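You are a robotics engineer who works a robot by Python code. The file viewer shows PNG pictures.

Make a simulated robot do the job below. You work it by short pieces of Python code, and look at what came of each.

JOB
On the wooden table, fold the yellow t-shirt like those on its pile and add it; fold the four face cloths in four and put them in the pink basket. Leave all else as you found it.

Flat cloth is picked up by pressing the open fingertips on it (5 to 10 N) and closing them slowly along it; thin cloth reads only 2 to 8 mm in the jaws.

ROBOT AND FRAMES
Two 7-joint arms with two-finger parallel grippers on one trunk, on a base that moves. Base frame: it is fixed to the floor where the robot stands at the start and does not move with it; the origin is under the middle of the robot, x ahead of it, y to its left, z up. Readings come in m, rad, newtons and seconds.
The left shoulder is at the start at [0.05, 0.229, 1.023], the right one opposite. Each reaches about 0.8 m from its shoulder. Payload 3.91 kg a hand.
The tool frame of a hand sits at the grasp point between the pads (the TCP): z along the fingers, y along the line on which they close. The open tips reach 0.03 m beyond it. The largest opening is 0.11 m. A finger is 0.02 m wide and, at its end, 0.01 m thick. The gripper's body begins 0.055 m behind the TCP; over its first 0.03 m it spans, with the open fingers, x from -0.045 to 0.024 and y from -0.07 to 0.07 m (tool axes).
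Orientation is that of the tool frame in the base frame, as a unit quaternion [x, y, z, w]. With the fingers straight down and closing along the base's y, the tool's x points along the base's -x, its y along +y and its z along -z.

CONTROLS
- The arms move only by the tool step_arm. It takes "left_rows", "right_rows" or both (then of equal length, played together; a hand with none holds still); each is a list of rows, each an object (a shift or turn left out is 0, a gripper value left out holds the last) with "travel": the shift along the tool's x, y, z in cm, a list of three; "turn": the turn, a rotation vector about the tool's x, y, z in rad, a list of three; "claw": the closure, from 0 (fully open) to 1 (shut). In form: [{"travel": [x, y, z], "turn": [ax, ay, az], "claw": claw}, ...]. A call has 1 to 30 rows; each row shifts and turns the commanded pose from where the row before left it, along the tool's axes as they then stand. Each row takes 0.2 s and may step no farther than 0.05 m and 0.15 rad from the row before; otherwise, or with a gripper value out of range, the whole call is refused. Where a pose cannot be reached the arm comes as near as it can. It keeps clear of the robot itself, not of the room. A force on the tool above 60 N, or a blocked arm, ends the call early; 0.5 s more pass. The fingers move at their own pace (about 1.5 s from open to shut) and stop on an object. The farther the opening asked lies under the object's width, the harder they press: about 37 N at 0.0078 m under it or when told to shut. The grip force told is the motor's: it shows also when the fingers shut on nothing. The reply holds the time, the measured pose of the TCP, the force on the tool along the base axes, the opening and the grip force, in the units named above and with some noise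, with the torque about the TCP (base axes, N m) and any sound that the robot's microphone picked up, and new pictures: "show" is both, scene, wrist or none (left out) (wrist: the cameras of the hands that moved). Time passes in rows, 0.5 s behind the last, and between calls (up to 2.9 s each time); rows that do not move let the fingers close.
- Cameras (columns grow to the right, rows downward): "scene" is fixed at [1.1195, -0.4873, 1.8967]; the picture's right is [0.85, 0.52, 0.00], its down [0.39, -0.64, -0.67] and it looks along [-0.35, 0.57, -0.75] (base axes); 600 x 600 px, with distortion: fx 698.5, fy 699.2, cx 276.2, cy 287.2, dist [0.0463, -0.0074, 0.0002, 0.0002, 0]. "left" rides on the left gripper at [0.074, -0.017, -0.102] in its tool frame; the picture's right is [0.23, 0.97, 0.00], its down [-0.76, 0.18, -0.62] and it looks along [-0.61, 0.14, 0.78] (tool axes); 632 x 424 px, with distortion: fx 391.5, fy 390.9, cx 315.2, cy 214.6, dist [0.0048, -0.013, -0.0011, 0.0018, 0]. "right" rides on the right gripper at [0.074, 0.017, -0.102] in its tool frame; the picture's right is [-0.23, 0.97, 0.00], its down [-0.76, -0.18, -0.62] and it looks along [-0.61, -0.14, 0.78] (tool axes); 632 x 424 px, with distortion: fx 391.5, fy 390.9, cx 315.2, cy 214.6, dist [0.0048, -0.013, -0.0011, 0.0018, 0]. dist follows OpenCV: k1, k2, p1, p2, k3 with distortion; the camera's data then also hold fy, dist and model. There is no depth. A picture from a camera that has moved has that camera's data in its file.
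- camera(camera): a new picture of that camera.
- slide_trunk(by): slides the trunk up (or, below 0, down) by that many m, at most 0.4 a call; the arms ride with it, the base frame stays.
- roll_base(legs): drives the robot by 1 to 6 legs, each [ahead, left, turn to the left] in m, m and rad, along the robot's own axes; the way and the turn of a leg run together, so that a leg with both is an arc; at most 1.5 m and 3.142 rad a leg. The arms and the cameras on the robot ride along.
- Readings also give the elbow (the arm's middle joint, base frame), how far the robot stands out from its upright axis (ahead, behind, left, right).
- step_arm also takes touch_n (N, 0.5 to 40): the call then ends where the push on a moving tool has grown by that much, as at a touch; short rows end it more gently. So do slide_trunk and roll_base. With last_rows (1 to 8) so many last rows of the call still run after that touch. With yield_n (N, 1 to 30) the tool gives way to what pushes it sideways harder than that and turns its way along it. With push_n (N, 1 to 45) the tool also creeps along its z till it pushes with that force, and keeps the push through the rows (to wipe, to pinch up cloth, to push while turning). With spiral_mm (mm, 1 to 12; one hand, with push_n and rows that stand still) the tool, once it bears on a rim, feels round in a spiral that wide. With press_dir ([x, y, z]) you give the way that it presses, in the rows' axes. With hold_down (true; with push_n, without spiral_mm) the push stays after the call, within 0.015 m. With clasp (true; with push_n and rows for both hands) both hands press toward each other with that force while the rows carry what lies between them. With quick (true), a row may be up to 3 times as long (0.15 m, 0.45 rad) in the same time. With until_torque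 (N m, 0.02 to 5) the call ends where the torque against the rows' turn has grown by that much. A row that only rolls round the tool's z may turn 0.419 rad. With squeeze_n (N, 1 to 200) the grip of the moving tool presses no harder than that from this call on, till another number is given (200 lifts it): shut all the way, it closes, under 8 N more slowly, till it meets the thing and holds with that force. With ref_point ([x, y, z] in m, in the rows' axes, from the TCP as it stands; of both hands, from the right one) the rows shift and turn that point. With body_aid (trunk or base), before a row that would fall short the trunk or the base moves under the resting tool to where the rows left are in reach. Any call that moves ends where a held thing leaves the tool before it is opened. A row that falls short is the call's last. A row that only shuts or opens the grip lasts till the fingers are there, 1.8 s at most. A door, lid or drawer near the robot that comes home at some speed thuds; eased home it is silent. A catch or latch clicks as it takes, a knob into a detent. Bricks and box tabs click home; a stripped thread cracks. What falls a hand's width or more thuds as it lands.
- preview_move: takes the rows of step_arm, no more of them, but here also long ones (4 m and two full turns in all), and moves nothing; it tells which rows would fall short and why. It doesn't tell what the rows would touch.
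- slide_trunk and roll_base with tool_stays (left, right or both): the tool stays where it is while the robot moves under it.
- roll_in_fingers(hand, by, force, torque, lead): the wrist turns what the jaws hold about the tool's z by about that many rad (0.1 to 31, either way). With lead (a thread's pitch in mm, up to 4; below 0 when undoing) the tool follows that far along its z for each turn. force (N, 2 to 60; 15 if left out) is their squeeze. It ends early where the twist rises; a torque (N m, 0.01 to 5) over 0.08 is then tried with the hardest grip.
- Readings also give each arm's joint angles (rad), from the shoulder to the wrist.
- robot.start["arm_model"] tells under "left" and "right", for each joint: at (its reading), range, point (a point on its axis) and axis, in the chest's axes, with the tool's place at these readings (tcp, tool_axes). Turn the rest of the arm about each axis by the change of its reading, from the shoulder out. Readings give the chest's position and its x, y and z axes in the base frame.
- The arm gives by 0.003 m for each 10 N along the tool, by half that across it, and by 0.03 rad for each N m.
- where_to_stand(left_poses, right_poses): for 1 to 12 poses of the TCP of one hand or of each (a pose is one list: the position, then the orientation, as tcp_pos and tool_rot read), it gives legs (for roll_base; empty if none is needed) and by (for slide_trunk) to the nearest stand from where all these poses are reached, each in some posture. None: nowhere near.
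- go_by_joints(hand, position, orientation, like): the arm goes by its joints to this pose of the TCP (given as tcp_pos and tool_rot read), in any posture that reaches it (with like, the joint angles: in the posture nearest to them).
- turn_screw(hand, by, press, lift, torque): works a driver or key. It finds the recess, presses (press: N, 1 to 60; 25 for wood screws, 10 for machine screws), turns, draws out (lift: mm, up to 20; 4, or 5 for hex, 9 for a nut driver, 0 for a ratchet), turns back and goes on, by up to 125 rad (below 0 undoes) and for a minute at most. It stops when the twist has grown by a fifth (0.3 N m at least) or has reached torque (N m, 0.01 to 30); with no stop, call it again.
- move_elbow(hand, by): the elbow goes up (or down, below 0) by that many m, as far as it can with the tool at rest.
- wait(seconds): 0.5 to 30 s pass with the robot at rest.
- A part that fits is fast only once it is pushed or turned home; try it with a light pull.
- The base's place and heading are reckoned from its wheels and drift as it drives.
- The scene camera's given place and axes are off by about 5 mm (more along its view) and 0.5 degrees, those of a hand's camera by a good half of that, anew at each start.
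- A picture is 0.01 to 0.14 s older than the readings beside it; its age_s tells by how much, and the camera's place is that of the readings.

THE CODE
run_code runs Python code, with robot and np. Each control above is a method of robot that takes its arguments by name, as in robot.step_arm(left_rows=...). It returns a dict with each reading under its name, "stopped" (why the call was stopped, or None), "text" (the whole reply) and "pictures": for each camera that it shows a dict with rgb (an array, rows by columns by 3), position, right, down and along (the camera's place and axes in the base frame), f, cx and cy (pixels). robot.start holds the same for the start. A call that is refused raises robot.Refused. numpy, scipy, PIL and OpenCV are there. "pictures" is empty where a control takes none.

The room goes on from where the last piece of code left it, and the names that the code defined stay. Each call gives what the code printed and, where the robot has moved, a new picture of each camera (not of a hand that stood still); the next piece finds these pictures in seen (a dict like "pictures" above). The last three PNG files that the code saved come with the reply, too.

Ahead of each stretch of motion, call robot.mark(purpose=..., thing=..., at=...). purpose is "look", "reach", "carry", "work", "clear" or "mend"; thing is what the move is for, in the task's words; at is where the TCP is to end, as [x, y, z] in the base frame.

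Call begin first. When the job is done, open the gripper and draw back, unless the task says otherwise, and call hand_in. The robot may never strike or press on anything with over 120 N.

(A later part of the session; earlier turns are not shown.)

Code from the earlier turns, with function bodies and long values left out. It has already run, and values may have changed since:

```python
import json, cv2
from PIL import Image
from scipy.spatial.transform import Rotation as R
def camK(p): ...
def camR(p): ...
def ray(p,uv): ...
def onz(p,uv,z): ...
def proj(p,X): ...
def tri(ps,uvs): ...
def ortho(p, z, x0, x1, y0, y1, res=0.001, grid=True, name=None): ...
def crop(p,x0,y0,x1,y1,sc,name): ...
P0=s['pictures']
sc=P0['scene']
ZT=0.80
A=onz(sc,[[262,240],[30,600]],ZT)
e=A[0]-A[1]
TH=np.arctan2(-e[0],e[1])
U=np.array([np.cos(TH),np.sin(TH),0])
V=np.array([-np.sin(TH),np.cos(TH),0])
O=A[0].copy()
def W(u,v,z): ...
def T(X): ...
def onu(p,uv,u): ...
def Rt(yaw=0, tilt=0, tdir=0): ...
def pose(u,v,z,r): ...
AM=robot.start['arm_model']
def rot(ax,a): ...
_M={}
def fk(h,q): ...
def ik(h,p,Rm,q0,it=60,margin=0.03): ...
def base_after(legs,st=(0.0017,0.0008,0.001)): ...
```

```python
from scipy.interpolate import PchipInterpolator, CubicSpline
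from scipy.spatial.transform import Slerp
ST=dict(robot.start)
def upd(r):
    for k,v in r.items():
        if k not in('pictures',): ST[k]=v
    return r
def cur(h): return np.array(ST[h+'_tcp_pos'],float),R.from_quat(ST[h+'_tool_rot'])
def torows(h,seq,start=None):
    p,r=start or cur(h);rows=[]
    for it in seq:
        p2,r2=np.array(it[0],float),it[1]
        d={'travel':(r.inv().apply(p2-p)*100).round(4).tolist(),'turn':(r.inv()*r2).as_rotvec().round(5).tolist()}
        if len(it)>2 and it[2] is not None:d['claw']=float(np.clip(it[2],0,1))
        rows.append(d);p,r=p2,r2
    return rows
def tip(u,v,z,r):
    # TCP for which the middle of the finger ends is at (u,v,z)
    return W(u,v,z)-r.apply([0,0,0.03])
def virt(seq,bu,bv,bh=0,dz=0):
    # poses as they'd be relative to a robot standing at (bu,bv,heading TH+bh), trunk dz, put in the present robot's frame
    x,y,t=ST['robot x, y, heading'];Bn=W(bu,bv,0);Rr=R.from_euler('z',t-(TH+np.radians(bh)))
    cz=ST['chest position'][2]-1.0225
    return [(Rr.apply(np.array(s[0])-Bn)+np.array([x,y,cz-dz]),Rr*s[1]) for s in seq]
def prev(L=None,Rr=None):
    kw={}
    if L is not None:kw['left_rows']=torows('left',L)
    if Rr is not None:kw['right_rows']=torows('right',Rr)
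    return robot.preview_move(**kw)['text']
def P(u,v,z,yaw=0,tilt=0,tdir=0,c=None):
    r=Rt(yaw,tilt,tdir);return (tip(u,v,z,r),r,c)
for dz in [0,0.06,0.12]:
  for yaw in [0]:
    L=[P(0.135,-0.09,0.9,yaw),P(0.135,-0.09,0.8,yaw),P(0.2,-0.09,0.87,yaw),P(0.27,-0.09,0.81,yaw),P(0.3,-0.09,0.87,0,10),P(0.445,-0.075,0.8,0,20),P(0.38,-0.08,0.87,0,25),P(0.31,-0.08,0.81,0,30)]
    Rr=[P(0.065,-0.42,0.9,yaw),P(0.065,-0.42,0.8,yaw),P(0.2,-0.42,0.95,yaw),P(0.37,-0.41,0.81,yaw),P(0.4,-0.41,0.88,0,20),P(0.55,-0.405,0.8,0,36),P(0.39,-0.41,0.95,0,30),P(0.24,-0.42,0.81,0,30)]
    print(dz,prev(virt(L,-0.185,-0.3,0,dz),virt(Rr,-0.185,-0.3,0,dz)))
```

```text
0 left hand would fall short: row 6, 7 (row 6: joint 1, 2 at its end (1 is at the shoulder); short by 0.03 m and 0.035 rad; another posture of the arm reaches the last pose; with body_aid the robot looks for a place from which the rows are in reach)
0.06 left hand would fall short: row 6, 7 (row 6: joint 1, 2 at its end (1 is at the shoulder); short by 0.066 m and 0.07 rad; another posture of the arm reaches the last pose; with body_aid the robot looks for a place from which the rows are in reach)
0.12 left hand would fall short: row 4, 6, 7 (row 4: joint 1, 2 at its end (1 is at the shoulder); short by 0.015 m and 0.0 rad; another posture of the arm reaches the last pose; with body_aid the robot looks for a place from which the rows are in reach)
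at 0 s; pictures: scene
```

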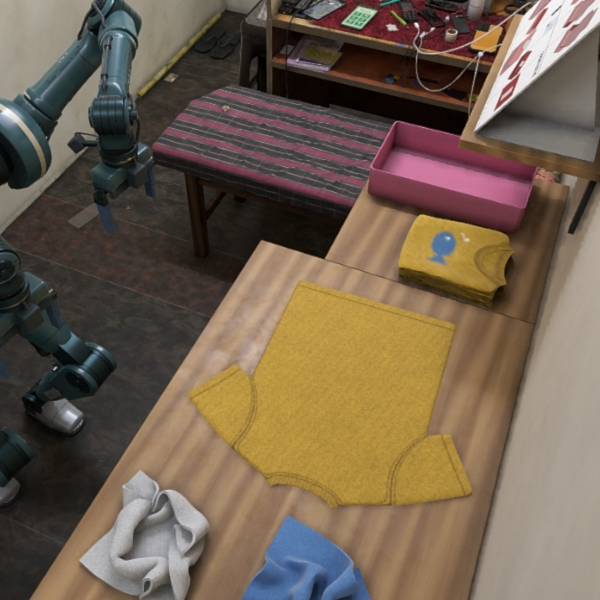

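```python
q=robot.start['right_joint angles']
print(fk('left',q)[0],fk('left',q)[1].round(2))
Rm=R.from_quat([0,1,0,0]).as_matrix()
for q0 in [q,[1.5,0.7,-1.2,2.0,-1.2,1.5,-1.3],[1.5,0.9,-1.2,2.0,1.9,-1.5,1.7]]:
    qq,e=ik('left',np.array([0.33,0.21,-0.01]),Rm,q0);print(qq.round(2),e,fk('left',qq)[2][3].round(3))
# card
def planeview(p,o,ex,ey,w,h,res):
    a,b=np.meshgrid(np.arange(0,w,res),np.arange(0,h,res))
    X=o+a[...,None]*ex+b[...,None]*ey
    uv=proj(p,X.reshape(-1,3)).reshape(*a.shape,2).astype(np.float32)
    return cv2.remap(p['rgb'],uv[...,0],uv[...,1],cv2.INTER_CUBIC)
c0=T(onz(sc,[[475,132]],1.105))[0];print(c0)
d=ray(sc,[[598,23]])[0];t=(c0[1]-(sc['position']-O)@V)/(d@V);c1=T(sc['position']+d*t);print(c1)
ey=W(*c0)-W(*c1);Lc=np.linalg.norm(ey);ey/=Lc
Image.fromarray(planeview(sc,W(c1[0],c0[1]+0.5,c1[2]),-V,ey,0.5,Lc,0.0005)).save('card.png')
```

```text
[ 0.40259302  0.10015897 -0.05134532] [[-1.    0.   -0.  ]
 [ 0.    1.   -0.01]
 [ 0.   -0.01 -1.  ]]
[ 2.03  0.97 -1.44  2.12 -1.07  1.85 -1.91] 1.1347143186980915e-05 [0.22  0.474 0.088]
[ 1.8   0.94 -1.18  2.12 -1.12  1.98 -1.84] 1.662134199969217e-06 [0.241 0.468 0.053]
[ 1.8   0.94 -1.17  2.12  2.02 -1.98  1.31] 0.0002957570626129549 [0.241 0.468 0.053]
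[0.38089556 0.14179409 1.105     ]
[0.51974951 0.14179409 1.34672311]
at 0 s; pictures: card.png
```

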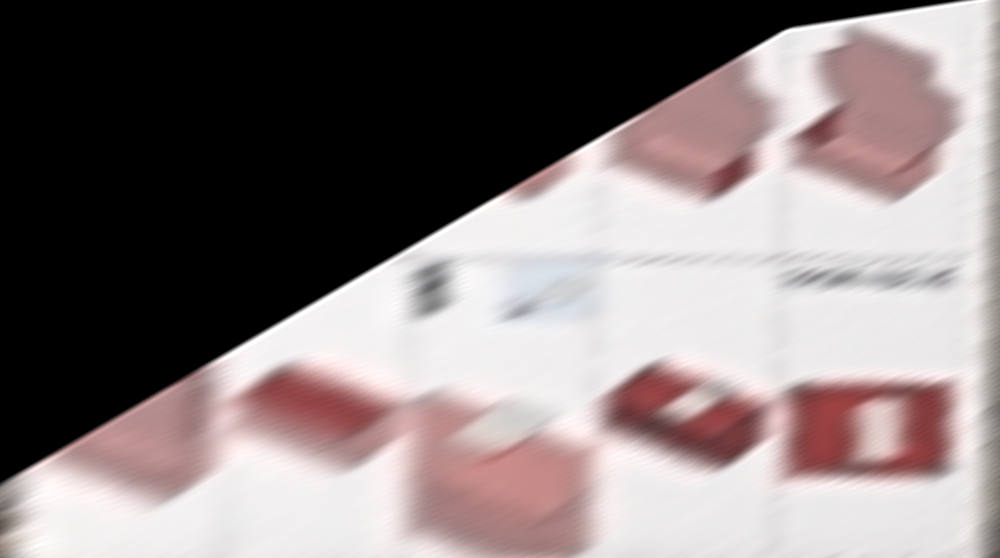

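```python
robot.mark(purpose="reach",thing="yellow t-shirt",at=W(0.17,-0.085,0.99).tolist())
qq,e=ik('left',np.array([0.36,0.215,-0.03]),Rm,[2.0,0.8,-1.5,2.0,-1.1,1.8,-1.9]);print(qq.round(2))
r=upd(robot.go_by_joints(hand='left',position=[0.36,0.215,0.99],orientation=[0,1,0,0],like=qq.tolist()));print(r['text'])
def legto(bu,bv,bh=0):
    x,y,t=ST['robot x, y, heading'];d=W(bu,bv,0)-np.array([x,y,0]);dt=TH+np.radians(bh)-t
    return [float(d[0]*np.cos(t)+d[1]*np.sin(t)),float(-d[0]*np.sin(t)+d[1]*np.cos(t)),float(dt)]
print(legto(-0.19,-0.30))
```

```text
[ 1.99  0.96 -1.5   2.06 -1.16  1.81 -1.99]
time_s: 5.4
left_tcp_pos: [0.3603, 0.2149, 0.99]
left_tool_rot: [0.0, 1.0, 0.0, -0.002]
left_wrist_force: [-0.4, 0.3, 0.0]
left_torque: [-0.04, -0.05, 0.0]
left_finger_gap: 0.1101
left_grasp_force: 0.1
left_joint angles: [1.925, 0.96, -1.435, 2.059, -1.176, 1.843, -1.974]
left_elbow: [0.231, 0.4708, 1.092]
right_tcp_pos: [0.4027, -0.1002, 0.9709]
right_tool_rot: [-0.003, 1.0, 0.004, 0.0]
right_wrist_force: [-0.1, 0.0, 0.2]
right_torque: [0.0, -0.01, 0.0]
right_finger_gap: 0.1101
right_grasp_force: 0.0
right_joint angles: [1.922, 0.579, -1.543, 1.847, -1.223, 1.691, -1.852]
right_elbow: [0.3039, -0.382, 1.116]
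trunk travel left (down, up): [-0.243, 0.26]
robot x, y, heading: [0.0017, 0.0008, 0.001]
stands out: [0.45, 0.3, 0.53, 0.44]
chest position: [0.0001, 0.0001, 1.0223]
chest axes: [[1.0, 0.0, 0.0], [0.0, 1.0, 0.0], [0.0, 0.0, 1.0]]
[0.35824051252785244, 0.1278303235848172, 0.13595084178736427]
at 5 s; pictures: scene, left
```

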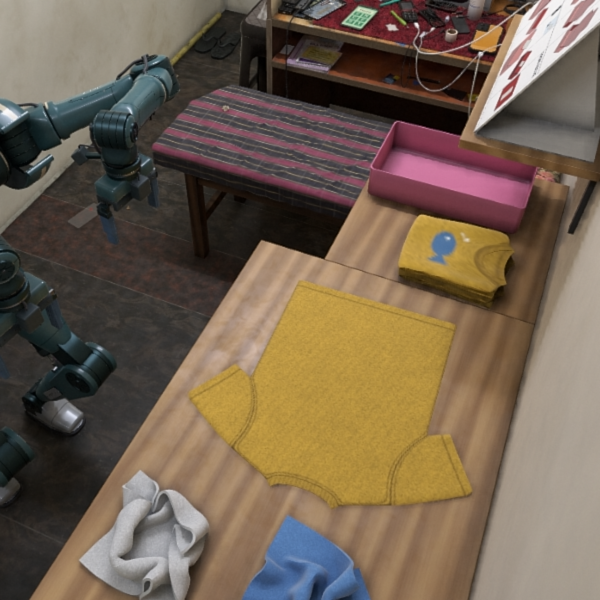

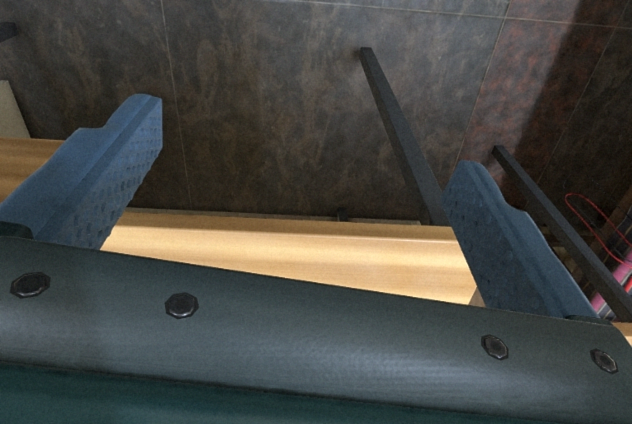

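```python
for dz in [0,0.06]:
    print(dz,prev(virt(L,-0.19,-0.31,0,dz),virt(Rr,-0.19,-0.31,0,dz)))
robot.mark(purpose="reach",thing="yellow t-shirt",at=W(0.17,-0.095,0.99).tolist())
r=upd(robot.roll_base(legs=[legto(-0.19,-0.31)]));print(r['text'])
```

```text
0 every row is in reach
0.06 every row is in reach
time_s: 7.9
left_tcp_pos: [0.675, 0.4026, 0.9898]
left_tool_rot: [-0.068, 0.998, 0.0, -0.001]
left_wrist_force: [-0.1, 0.4, 0.0]
left_torque: [-0.05, -0.02, 0.0]
left_finger_gap: 0.1101
left_grasp_force: 0.1
left_joint angles: [1.925, 0.962, -1.435, 2.061, -1.178, 1.843, -1.972]
left_elbow: [0.5131, 0.6401, 1.0921]
right_tcp_pos: [0.7602, 0.0959, 0.9711]
right_tool_rot: [-0.07, 0.998, 0.004, 0.0]
right_wrist_force: [0.1, 0.1, 0.1]
right_torque: [-0.01, 0.01, 0.01]
right_finger_gap: 0.1101
right_grasp_force: 0.1
right_joint angles: [1.922, 0.579, -1.543, 1.847, -1.223, 1.691, -1.852]
right_elbow: [0.6999, -0.1973, 1.116]
trunk travel left (down, up): [-0.242, 0.261]
robot x, y, heading: [0.3479, 0.1392, 0.136]
stands out: [0.45, 0.3, 0.53, 0.44]
chest position: [0.3476, 0.1411, 1.0222]
chest axes: [[0.9909, 0.1348, 0.0], [-0.1348, 0.9909, -0.0002], [0.0, 0.0002, 1.0]]
at 8 s; pictures: scene, right, left
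```

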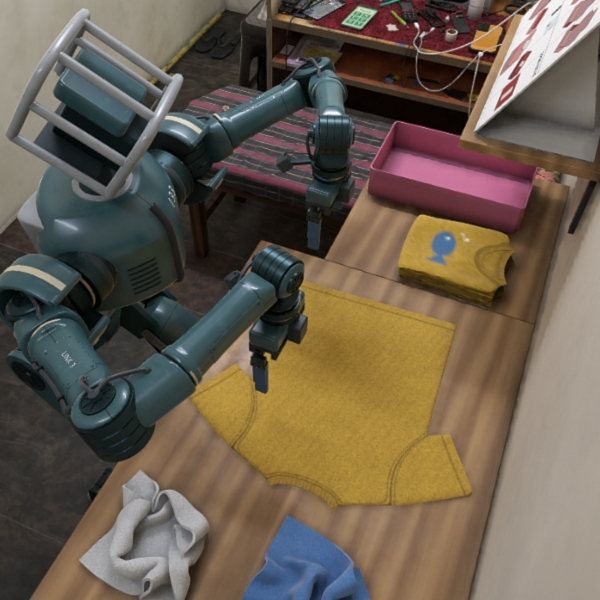

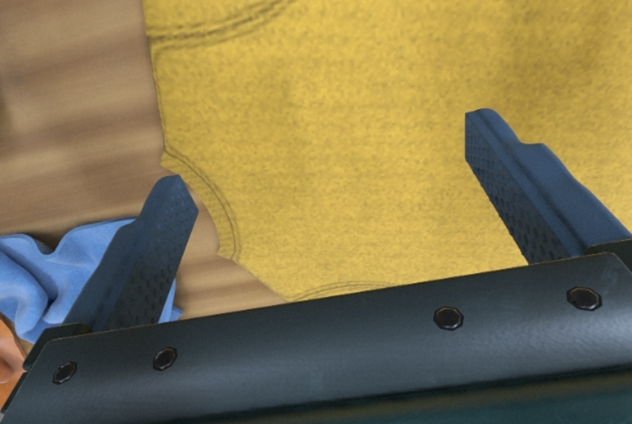

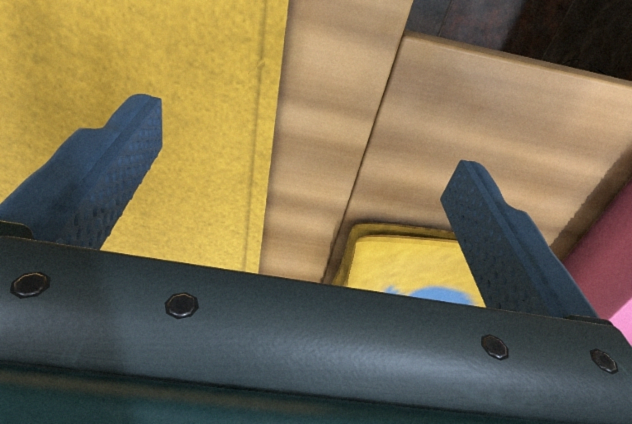

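```python
def top(p,z=0.80,u0=-0.02,u1=0.62,v0=-0.62,v1=0.25,res=0.001,name=None,grid=True,step=0.05):
    us=np.arange(u1,u0,-res);vs=np.arange(v1,v0,-res)
    UU,VV=np.meshgrid(us,vs,indexing='ij')
    Pw=O+UU[...,None]*U+VV[...,None]*V+np.array([0,0,z])
    c=(Pw.reshape(-1,3)-np.array(p['position']))@camR(p)
    xn=c[:,0]/c[:,2];yn=c[:,1]/c[:,2]
    k1,k2,p1,p2,k3=p['dist'];r2=xn*xn+yn*yn;f=1+k1*r2+k2*r2*r2
    u=p['f']*(xn*f+2*p1*xn*yn+p2*(r2+2*xn*xn))+p['cx'];v=p['fy']*(yn*f+p1*(r2+2*yn*yn)+2*p2*xn*yn)+p['cy']
    bad=(c[:,2]<=0.01)|(r2>1.8);u[bad]=-10;v[bad]=-10
    img=cv2.remap(p['rgb'],u.reshape(UU.shape).astype(np.float32),v.reshape(UU.shape).astype(np.float32),cv2.INTER_CUBIC)
    if grid:
        ov=img.copy()
        gu=np.arange(np.ceil(u0/step)*step,u1,step);gv=np.arange(np.ceil(v0/step)*step,v1,step)
        for g in gu: r=int(round((u1-g)/res));cv2.line(ov,(0,r),(img.shape[1],r),(255,255,255),1)
        for g in gv: cc=int(round((v1-g)/res));cv2.line(ov,(cc,0),(cc,img.shape[0]),(255,255,255),1)
        img=cv2.addWeighted(ov,0.3,img,0.7,0)
        for g in gu: r=int(round((u1-g)/res));cv2.putText(img,'%.2f'%g,(2,r-2),0,0.4,(0,255,0),1)
        for g in gv: cc=int(round((v1-g)/res));cv2.putText(img,'%.2f'%g,(cc-16,12),0,0.4,(0,255,0),1)
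    if name: Image.fromarray(img).save(name)
    return img
S1=dict(seen)
top(P0['scene'],name='a.png',res=0.0007);top(S1['left'],name='b.png',res=0.0007);top(S1['right'],name='c.png',res=0.0007,v0=-0.9,v1=-0.1)
print(T(onz(S1['left'],[[404,36]],0.8)),T(onz(P0['scene'],[[325,259]],0.8)))
print(T(onz(S1['right'],[[161,166],[217,254],[149,38]],0.8)))
for uvs in [[(399,267),(356,236)],[(399,275),(350,224)]]:
    X,e=tri([P0['scene'],S1['left']],uvs);print(T(X),e)
```

```text
[[ 0.14214378 -0.01158919  0.8       ]] [[0.15042357 0.00128074 0.8       ]]
[[ 0.26013628 -0.52642426  0.8       ]
 [ 0.36294851 -0.51946192  0.8       ]
 [ 0.16915027 -0.48937743  0.8       ]]
[0.30815852 0.00454324 0.83179281] [array([-2. ,  2.1]), array([3.9, 5.5])]
[0.31157927 0.00136967 0.81196587] [array([-2.1,  2.1]), array([3.7, 5.4])]
at 8 s; pictures: a.png, b.png, c.png
```

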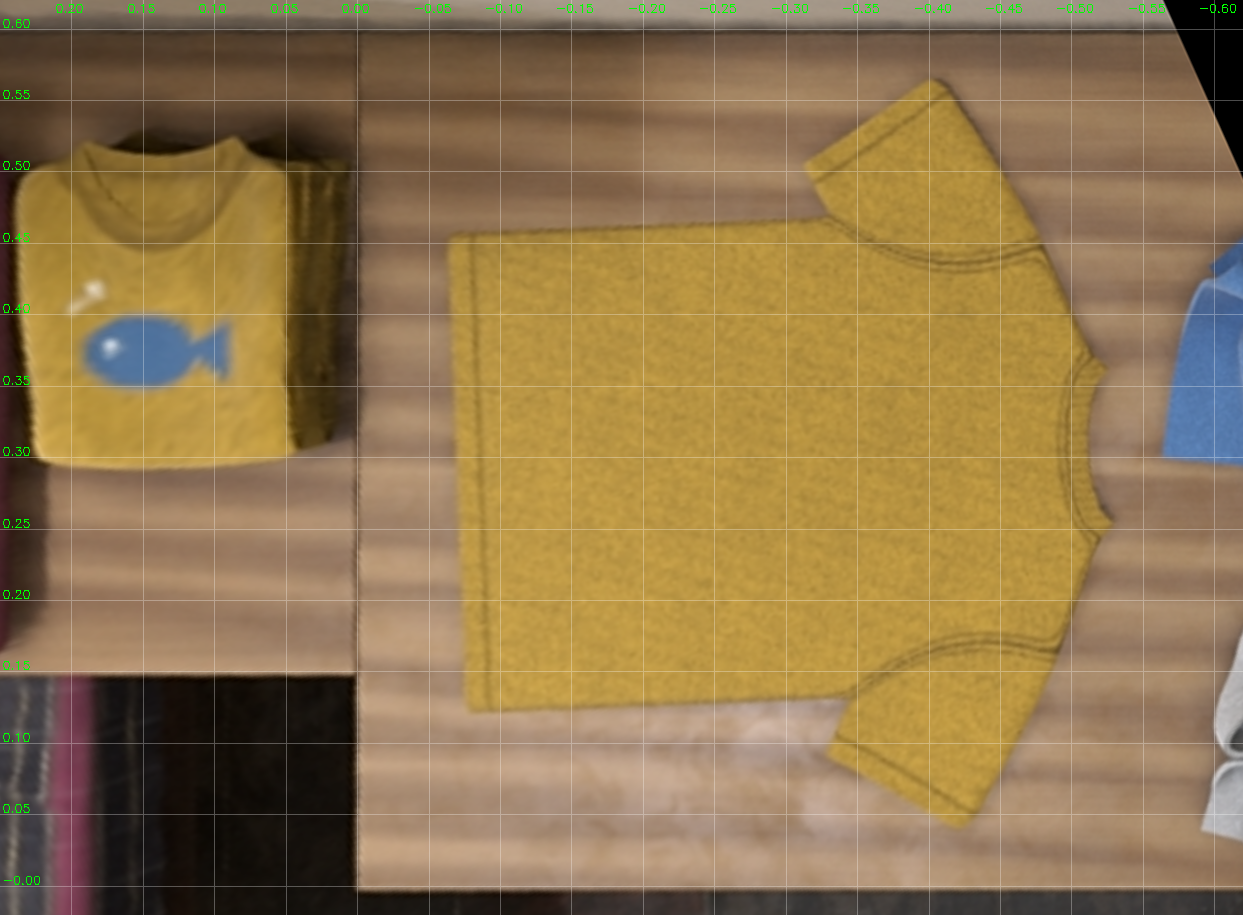

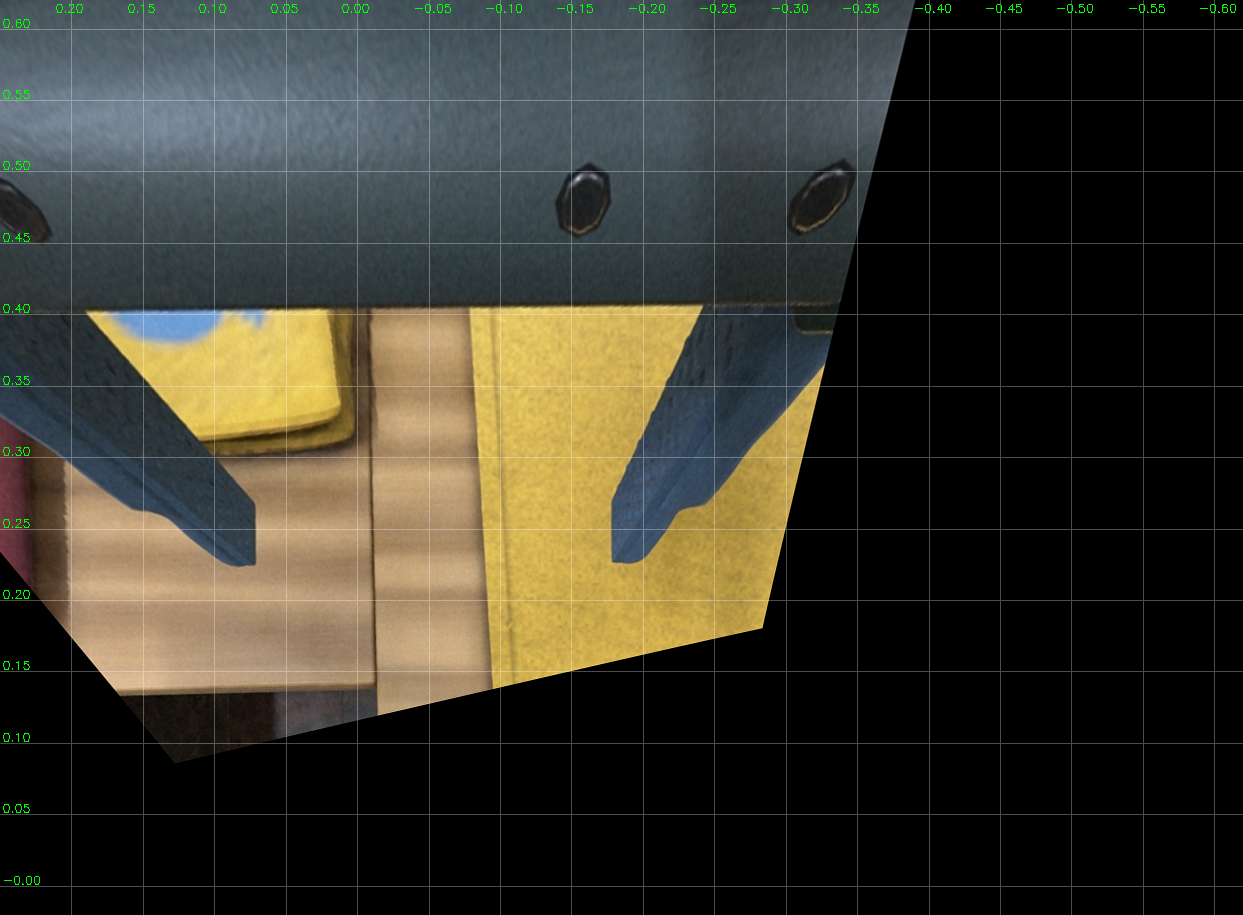

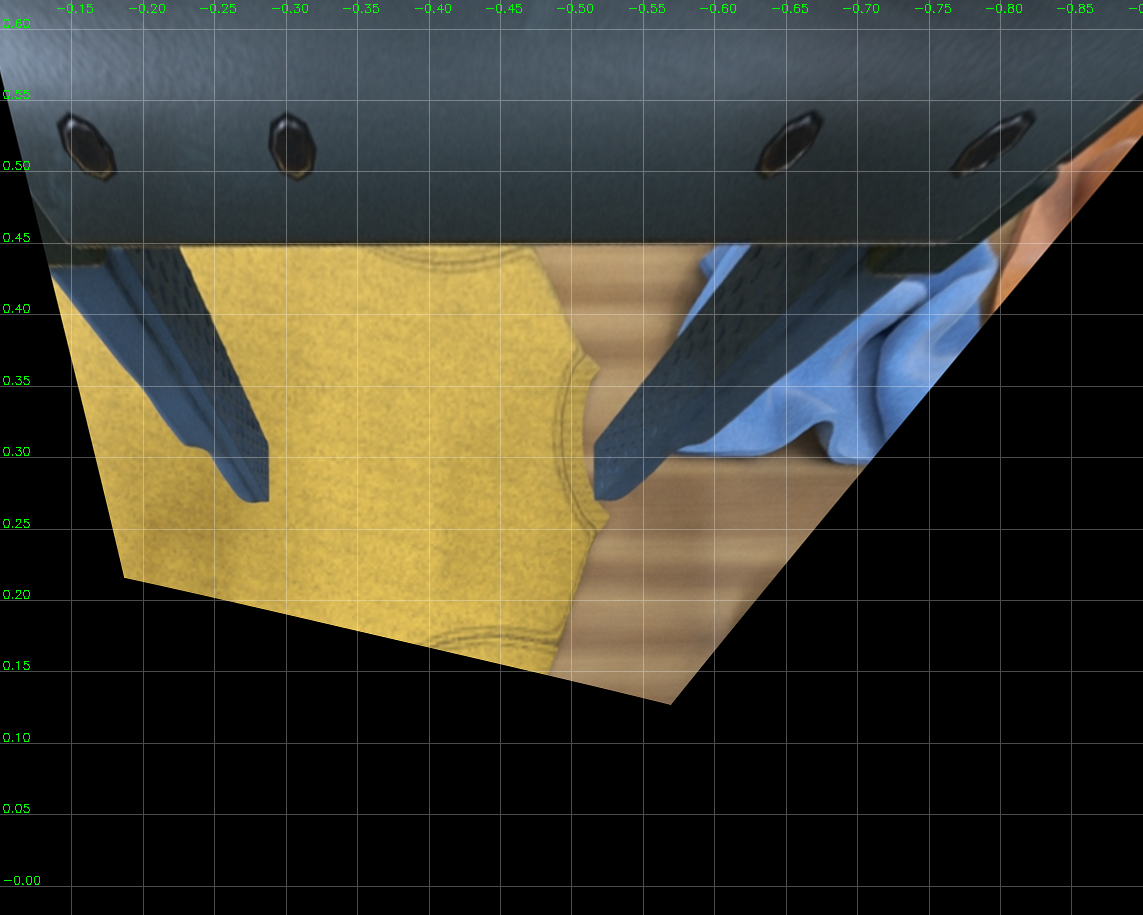

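```python
CL={'left':0.0,'right':0.0}
def claw(gap): return float(np.clip(1-gap/0.11,0,1))
def tipnow(h):
    p,r=cur(h);return T(p+r.apply([0,0,0.03]))
def curve(h,wps,ts=None):
    p0,r0=cur(h);ps=[p0]+[np.array(w[0]) for w in wps];rs=[r0]+[w[1] for w in wps]
    cs=[CL[h]]
    for w in wps: cs.append(cs[-1] if (len(w)<3 or w[2] is None) else w[2])
    if ts is None:
        d=[max(np.linalg.norm(ps[i+1]-ps[i]),0.25*(rs[i].inv()*rs[i+1]).magnitude(),1e-3) for i in range(len(wps))]
        ts=np.r_[0,np.cumsum(d)];ts/=ts[-1]
    tp=[p+r.apply([0,0,0.03]) for p,r in zip(ps,rs)]
    f=PchipInterpolator(ts,np.array(tp));sl=Slerp(ts,R.concatenate(rs))
    def g(s):
        s=float(np.clip(s,0,1));r=sl(s);return (f(s)-r.apply([0,0,0.03]),r,float(np.interp(s,ts,cs)))
    return g
def ease(x,a=0.2):
    vm=1/(1-a)
    return vm*x*x/(2*a) if x<a else (1-vm*(1-x)**2/(2*a) if x>1-a else vm*(x-a/2))
def plan(L=None,Rr=None,step=0.035,turn=0.12,sync=False,nmin=3):
    gs={}
    ts=None
    if sync and L is not None and Rr is not None:
        dd=[]
        for h,w in(('left',L),('right',Rr)):
            ps=[cur(h)]+list(w);dd.append([max(np.linalg.norm(ps[i+1][0]-ps[i][0]),0.25*(ps[i][1].inv()*ps[i+1][1]).magnitude(),1e-3) for i in range(len(w))])
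        ts=np.r_[0,np.cumsum(np.max(dd,0))];ts/=ts[-1]
    if L is not None:gs['left']=curve('left',L,ts)
    if Rr is not None:gs['right']=curve('right',Rr,ts)
    for n in range(nmin,150):
        out={h:[g(ease(i/n)) for i in range(1,n+1)] for h,g in gs.items()}
        ok=True
        for h,sq in out.items():
            for rw in torows(h,sq):
                if np.linalg.norm(rw['travel'])>step*100 or np.linalg.norm(rw['turn'])>turn: ok=False;break
        if ok:return out
def status(r=None):
    for h in('left','right'):
        print(h,'tip',tipnow(h).round(4),'F',ST[h+'_wrist_force'],'gap',ST[h+'_finger_gap'],'grip',ST[h+'_grasp_force'],'q',np.round(ST[h+'_joint angles'],2).tolist(),'elb',T(ST[h+'_elbow']).round(2))
    if r is not None:
        print('t',r['time_s'],'stopped:',r['stopped'])
        known=('time_s','left_','right_','trunk travel','robot x','stands out','chest')
        for ln in r['text'].split('\n'):
            if not ln.startswith(known):print('  >',ln)
def pv(pl):
    n=len(next(iter(pl.values())));idx=list(range(n)) if n<=30 else sorted(set(np.linspace(0,n-1,30).round().astype(int)))
    t=robot.preview_move(**{h+'_rows':torows(h,[sq[i] for i in idx]) for h,sq in pl.items()})['text']
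    return t
def run(pl,check=True,quiet=False,**kw):
    if check:
        t=pv(pl)
        if 'every row is in reach' not in t: raise RuntimeError(t)
    rows={h:torows(h,sq) for h,sq in pl.items()};n=len(next(iter(rows.values())))
    k=int(np.ceil(n/30));m=int(np.ceil(n/k))
    for i in range(0,n,m):
        r=upd(robot.step_arm(**{h+'_rows':rw[i:i+m] for h,rw in rows.items()},**kw))
        for h,rw in rows.items():
            for x in rw[i:i+m]:
                if 'claw' in x:CL[h]=x['claw']
        if r['stopped']:break
    if not quiet:status(r)
    return r
def mark(purpose,thing,w): robot.mark(purpose=purpose,thing=thing,at=[float(x) for x in w[0]])
def cam(n): return robot.camera(camera=n)['pictures'][n]
gl=P(0.129,-0.119,0.83,2.8,c=claw(0.04));gr=P(0.070,-0.399,0.83,-28,c=claw(0.04))
pl=plan([P(0.131,-0.117,0.87,2.8,c=claw(0.04)),gl],[P(0.08,-0.40,0.87,-24,c=claw(0.04)),gr])
print(len(pl['left']),pv(pl))
mark('reach','yellow t-shirt',gr)
r=run(pl)
```

```text
8 every row is in reach
left tip [ 0.1294 -0.1189  0.8303] F [0.1, 0.2, 0.3] gap 0.0403 grip 0.1 q [1.7, 0.9, -1.61, 2.29, -1.47, 1.57, -1.7] elb [0.06 0.17 1.05]
right tip [ 0.0704 -0.3989  0.8297] F [-0.1, -0.1, 0.1] gap 0.0403 grip 0.1 q [1.83, 0.69, -1.7, 2.43, -1.42, 1.44, -0.94] elb [ 0.09 -0.7   1.09]
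t 10.0 stopped: None
  > left joints allow a turn about the tool's z of: [1.222, -4.712]
  > right joints allow a turn about the tool's z of: [4.014, -2.094]
at 10 s; pictures: scene, right, left
```

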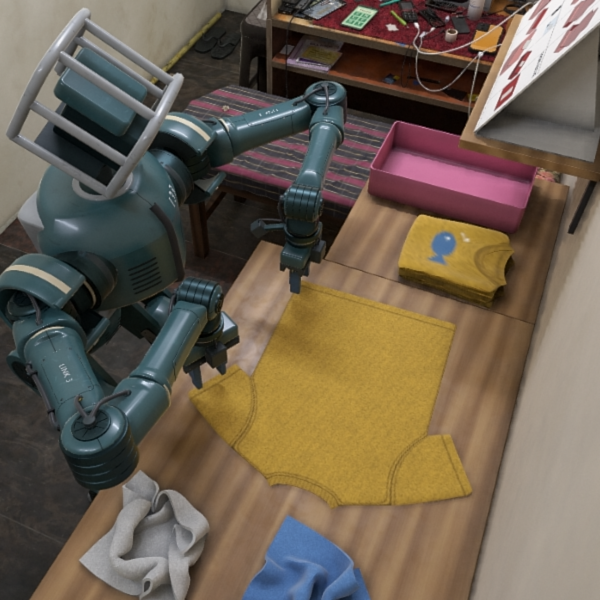

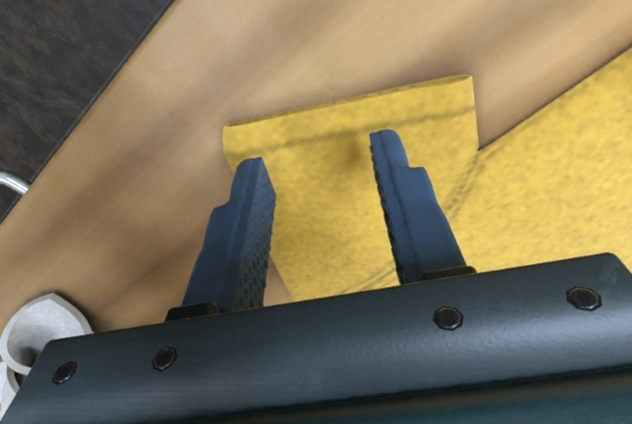

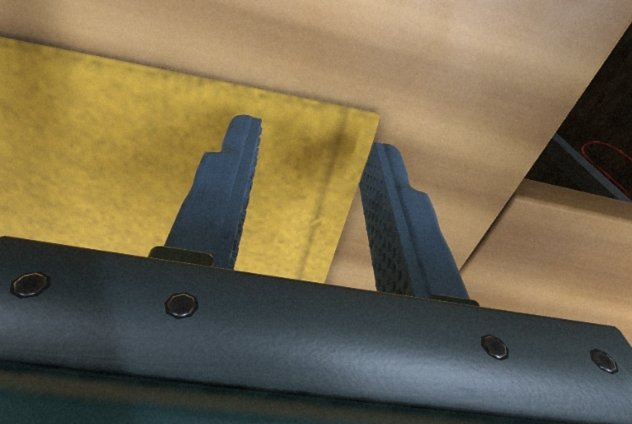

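```python
S2=dict(seen)
for z in [0.795,0.80,0.805]:
    print(z,T(onz(S2['left'],[[378,113],[328,284],[2,37]],z)).round(4).tolist(),T(onz(S2['right'],[[224,127],[471,75],[478,150]],z)).round(4).tolist())
print(T(onz(S2['left'],[[527,180]],0.8)))
X,e=tri([S1['left'],S2['left']],[(404,36),(527,180)]);print(T(X),e)
crop(S2['right'],180,40,520,240,3,'a.png')
```

```text
0.795 [[0.1202, -0.0914, 0.795], [0.237, -0.079, 0.795], [0.1313, -0.25, 0.795]] [[0.0448, -0.4329, 0.795], [0.0975, -0.3362, 0.795], [0.1325, -0.3504, 0.795]]
0.8 [[0.1183, -0.0929, 0.8], [0.2317, -0.0809, 0.8], [0.1291, -0.2467, 0.8]] [[0.0438, -0.4304, 0.8], [0.0949, -0.3366, 0.8], [0.1288, -0.3503, 0.8]]
0.805 [[0.1164, -0.0943, 0.805], [0.2263, -0.0827, 0.805], [0.1269, -0.2434, 0.805]] [[0.0428, -0.4278, 0.805], [0.0923, -0.337, 0.805], [0.1252, -0.3503, 0.805]]
[[ 0.13101481 -0.00855332  0.8       ]]
[ 0.1375758  -0.00841711  0.79706991] [array([ 5.9, -6.8]), array([-9.9,  7.2])]
at 10 s; pictures: a.png
```

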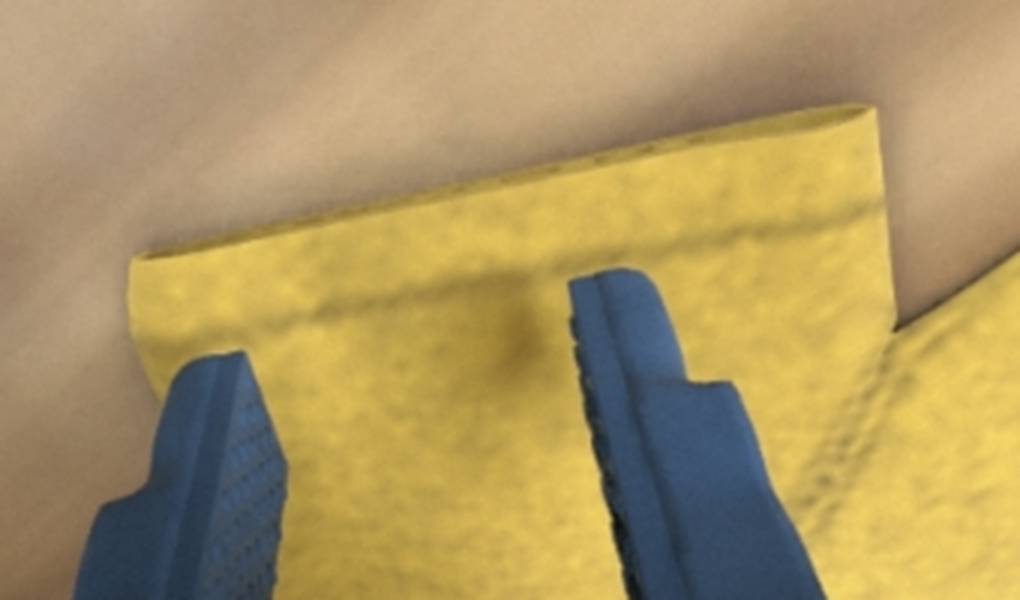

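```python
def pinch(shifts,push=7,npre=5,nclose=8,npost=3,**kw):
    # shifts: {hand: (du,dv)} TCP shift while the jaws close
    rows={}
    for h,sh in shifts.items():
        p,r=cur(h);d=r.inv().apply(U*sh[0]+V*sh[1])*100/nclose;c0=CL[h]
        rw=[{'travel':[0,0,0],'claw':c0} for _ in range(npre)]
        rw+=[{'travel':d.tolist(),'claw':float(c0+(1-c0)*(i+1)/nclose)} for i in range(nclose)]
        rw+=[{'travel':[0,0,0],'claw':1.0} for _ in range(npost)]
        rows[h+'_rows']=rw
    r=upd(robot.step_arm(push_n=push,**rows,**kw))
    for h in shifts:CL[h]=1.0
    status(r);return r
gl=P(0.132,-0.120,0.808,3.3);gr=P(0.068,-0.4115,0.808,-28.5)
mark('reach','yellow t-shirt',gr)
run(plan([gl],[gr],step=0.012),quiet=True)
r=pinch({'left':(0.001,-0.016),'right':(0.0077,0.014)})
```

```text
left tip [ 0.1335 -0.1355  0.8061] F [-1.0, 2.3, 8.2] gap 0.0058 grip 5.5 q [1.64, 0.83, -1.64, 2.27, -1.55, 1.53, -1.64] elb [0.07 0.16 1.04]
right tip [ 0.0744 -0.3974  0.8014] F [-0.3, -1.3, 5.8] gap 0.0046 grip 4.9 q [1.78, 0.67, -1.78, 2.42, -1.52, 1.4, -0.92] elb [ 0.1  -0.69  1.07]
t 14.7 stopped: None
  > left joints allow a turn about the tool's z of: [1.222, -4.538]
  > right joints allow a turn about the tool's z of: [3.84, -2.094]
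at 15 s; pictures: scene, right, left
```

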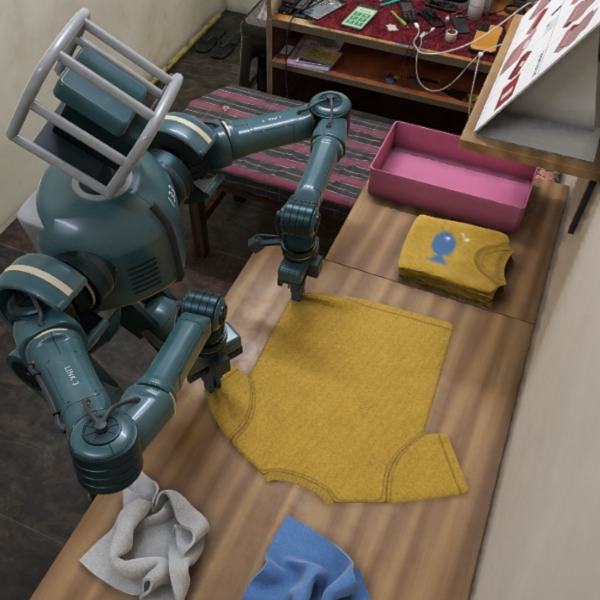

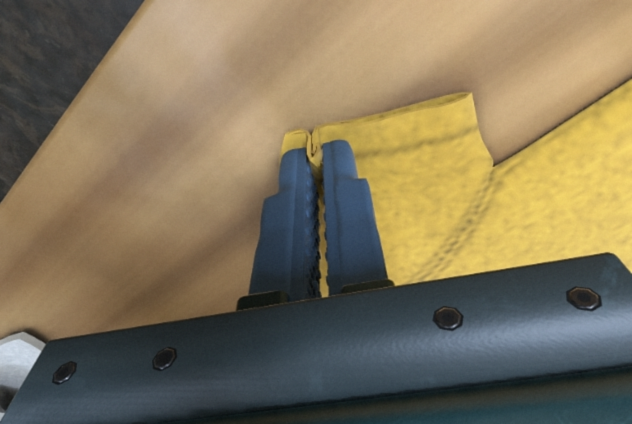

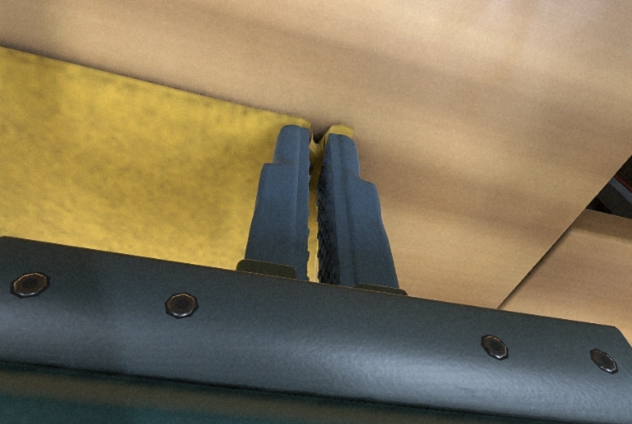

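```python
S3=dict(seen)
top(S3['scene'],name='a.png',res=0.0007,v1=0.05)
crop(S3['right'],230,80,430,240,5,'b.png');crop(S3['left'],230,80,430,240,5,'c.png')
r=robot.camera(camera='left');print(r['text'])
```

```text
taken
at 15 s; pictures: a.png, b.png, c.png
```

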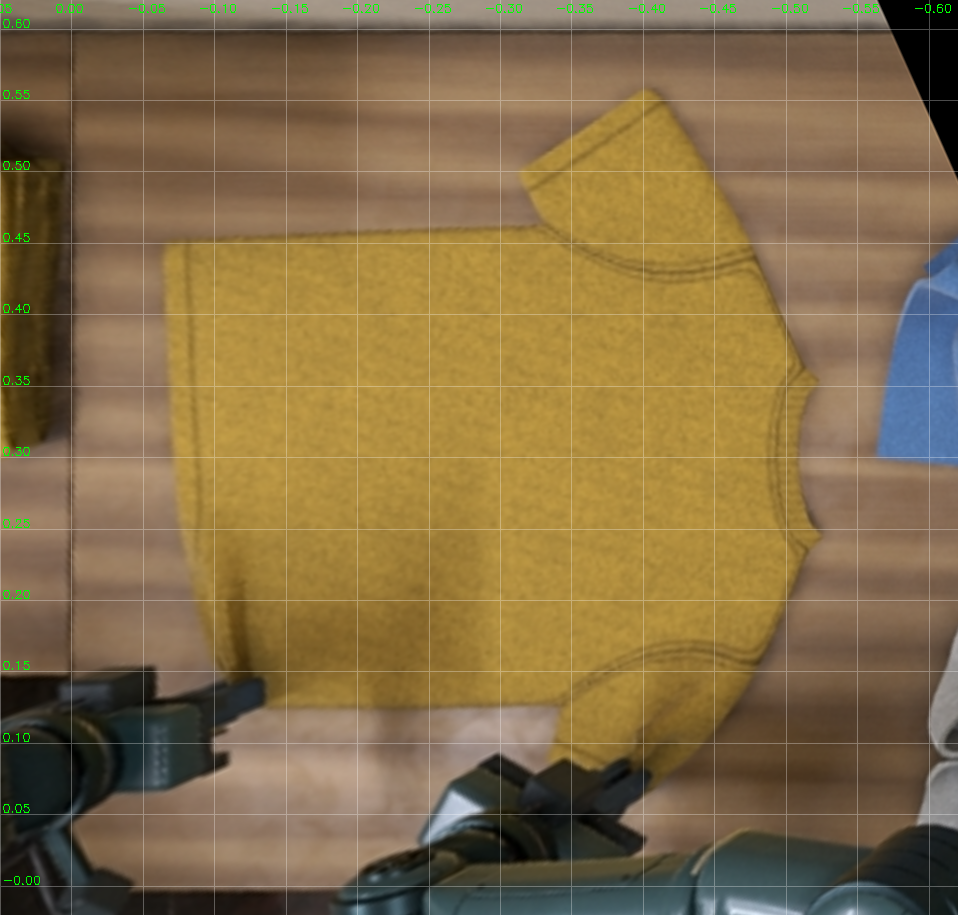

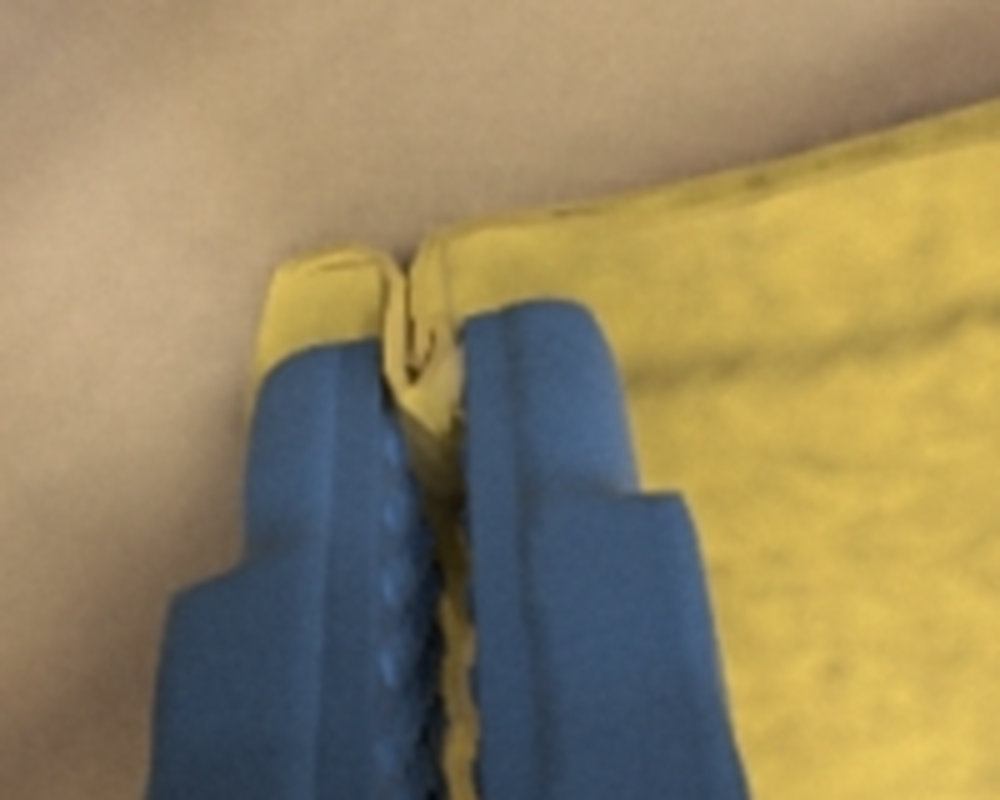

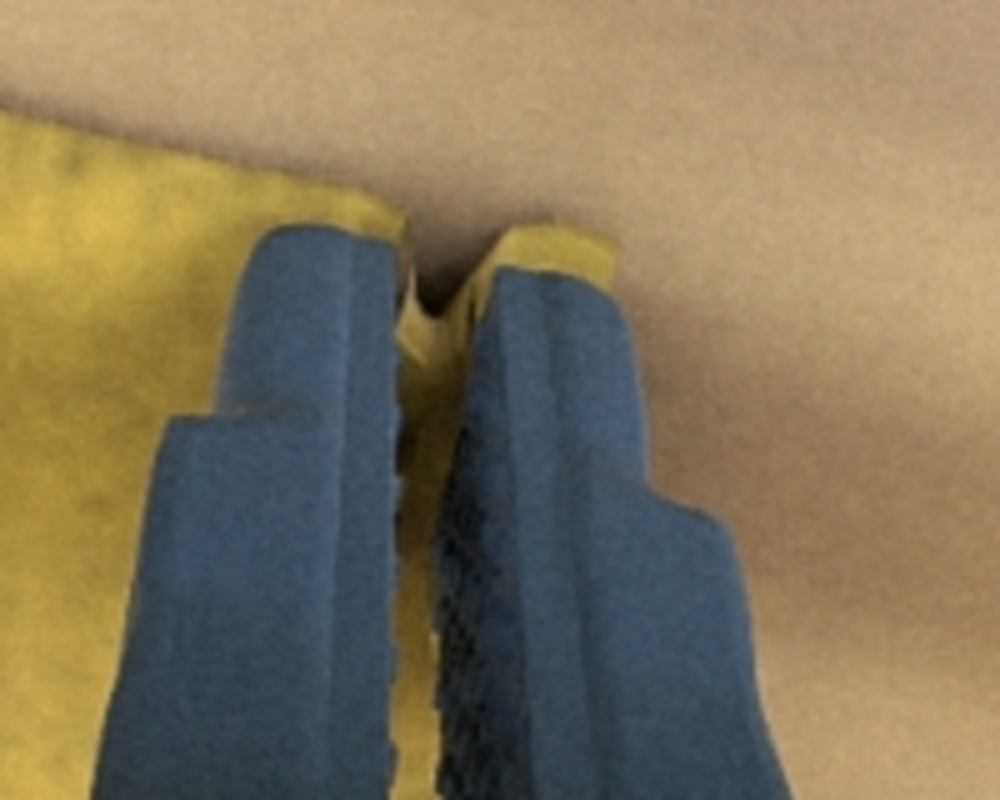

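```python
Lw=[P(0.155,-0.135,0.835,3,5,180),P(0.195,-0.133,0.858,2,17,180),P(0.224,-0.132,0.843,1,28,180),P(0.240,-0.131,0.822,0,35,180)]
Rw=[P(0.125,-0.396,0.865,-18,3,180),P(0.205,-0.393,0.92,2,11,180),P(0.275,-0.39,0.875,22,18,180),P(0.320,-0.388,0.82,31,22,180)]
pl=plan(Lw,Rw,step=0.022,sync=True);print(len(pl['left']))
mark('work','yellow t-shirt',Rw[-1])
r=run(pl)
```

```text
22
left tip [ 0.2396 -0.1311  0.8191] F [0.0, -0.1, 1.3] gap 0.0056 grip 4.7 q [1.64, 0.46, -1.76, 1.23, -1.03, 1.87, -2.34] elb [0.14 0.06 1.04]
right tip [ 0.3207 -0.3881  0.8174] F [-0.1, 0.3, -0.1] gap 0.0046 grip 4.9 q [1.59, 0.21, -1.63, 0.89, -1.28, 1.84, -2.96] elb [ 0.16 -0.56  1.03]
t 19.5 stopped: None
  > left joints allow a turn about the tool's z of: [0.698, -5.585]
  > right joints allow a turn about the tool's z of: [6.109, 0.0]
at 20 s; pictures: scene, right, left
```

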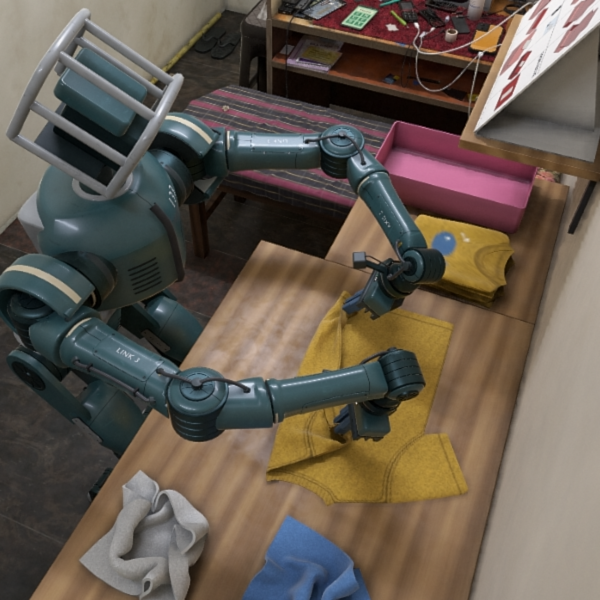

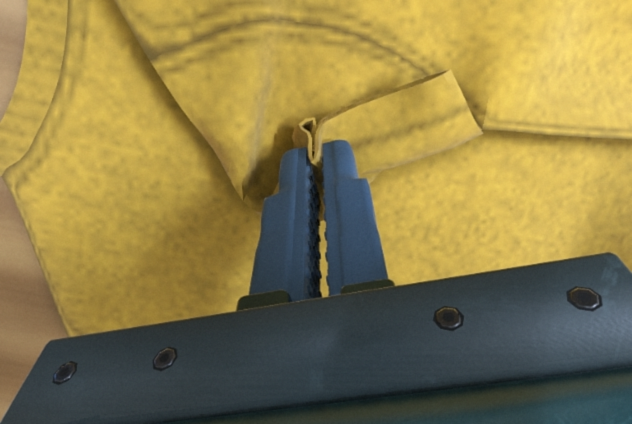

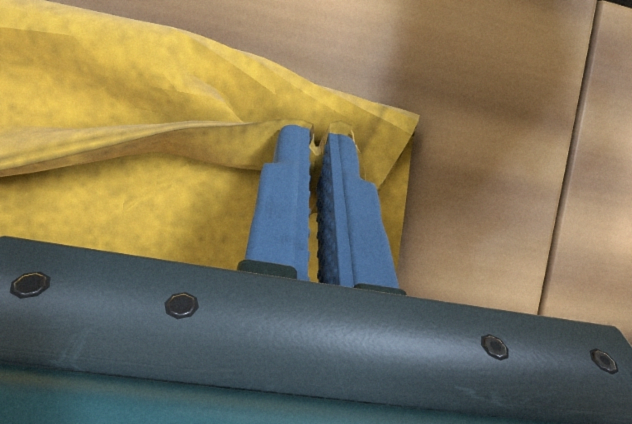

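```python
S4=dict(seen)
top(S4['scene'],z=0.803,name='a.png',res=0.0006,v1=0.05,u0=0.1)
top(S4['right'],z=0.808,name='b.png',res=0.0005,v1=-0.15,u0=0.1,u1=0.5)
top(S4['left'],z=0.808,name='c.png',res=0.0005,v1=0.05,v0=-0.35,u0=0.1,u1=0.5);
```

```text
at 20 s; pictures: a.png, b.png, c.png
```

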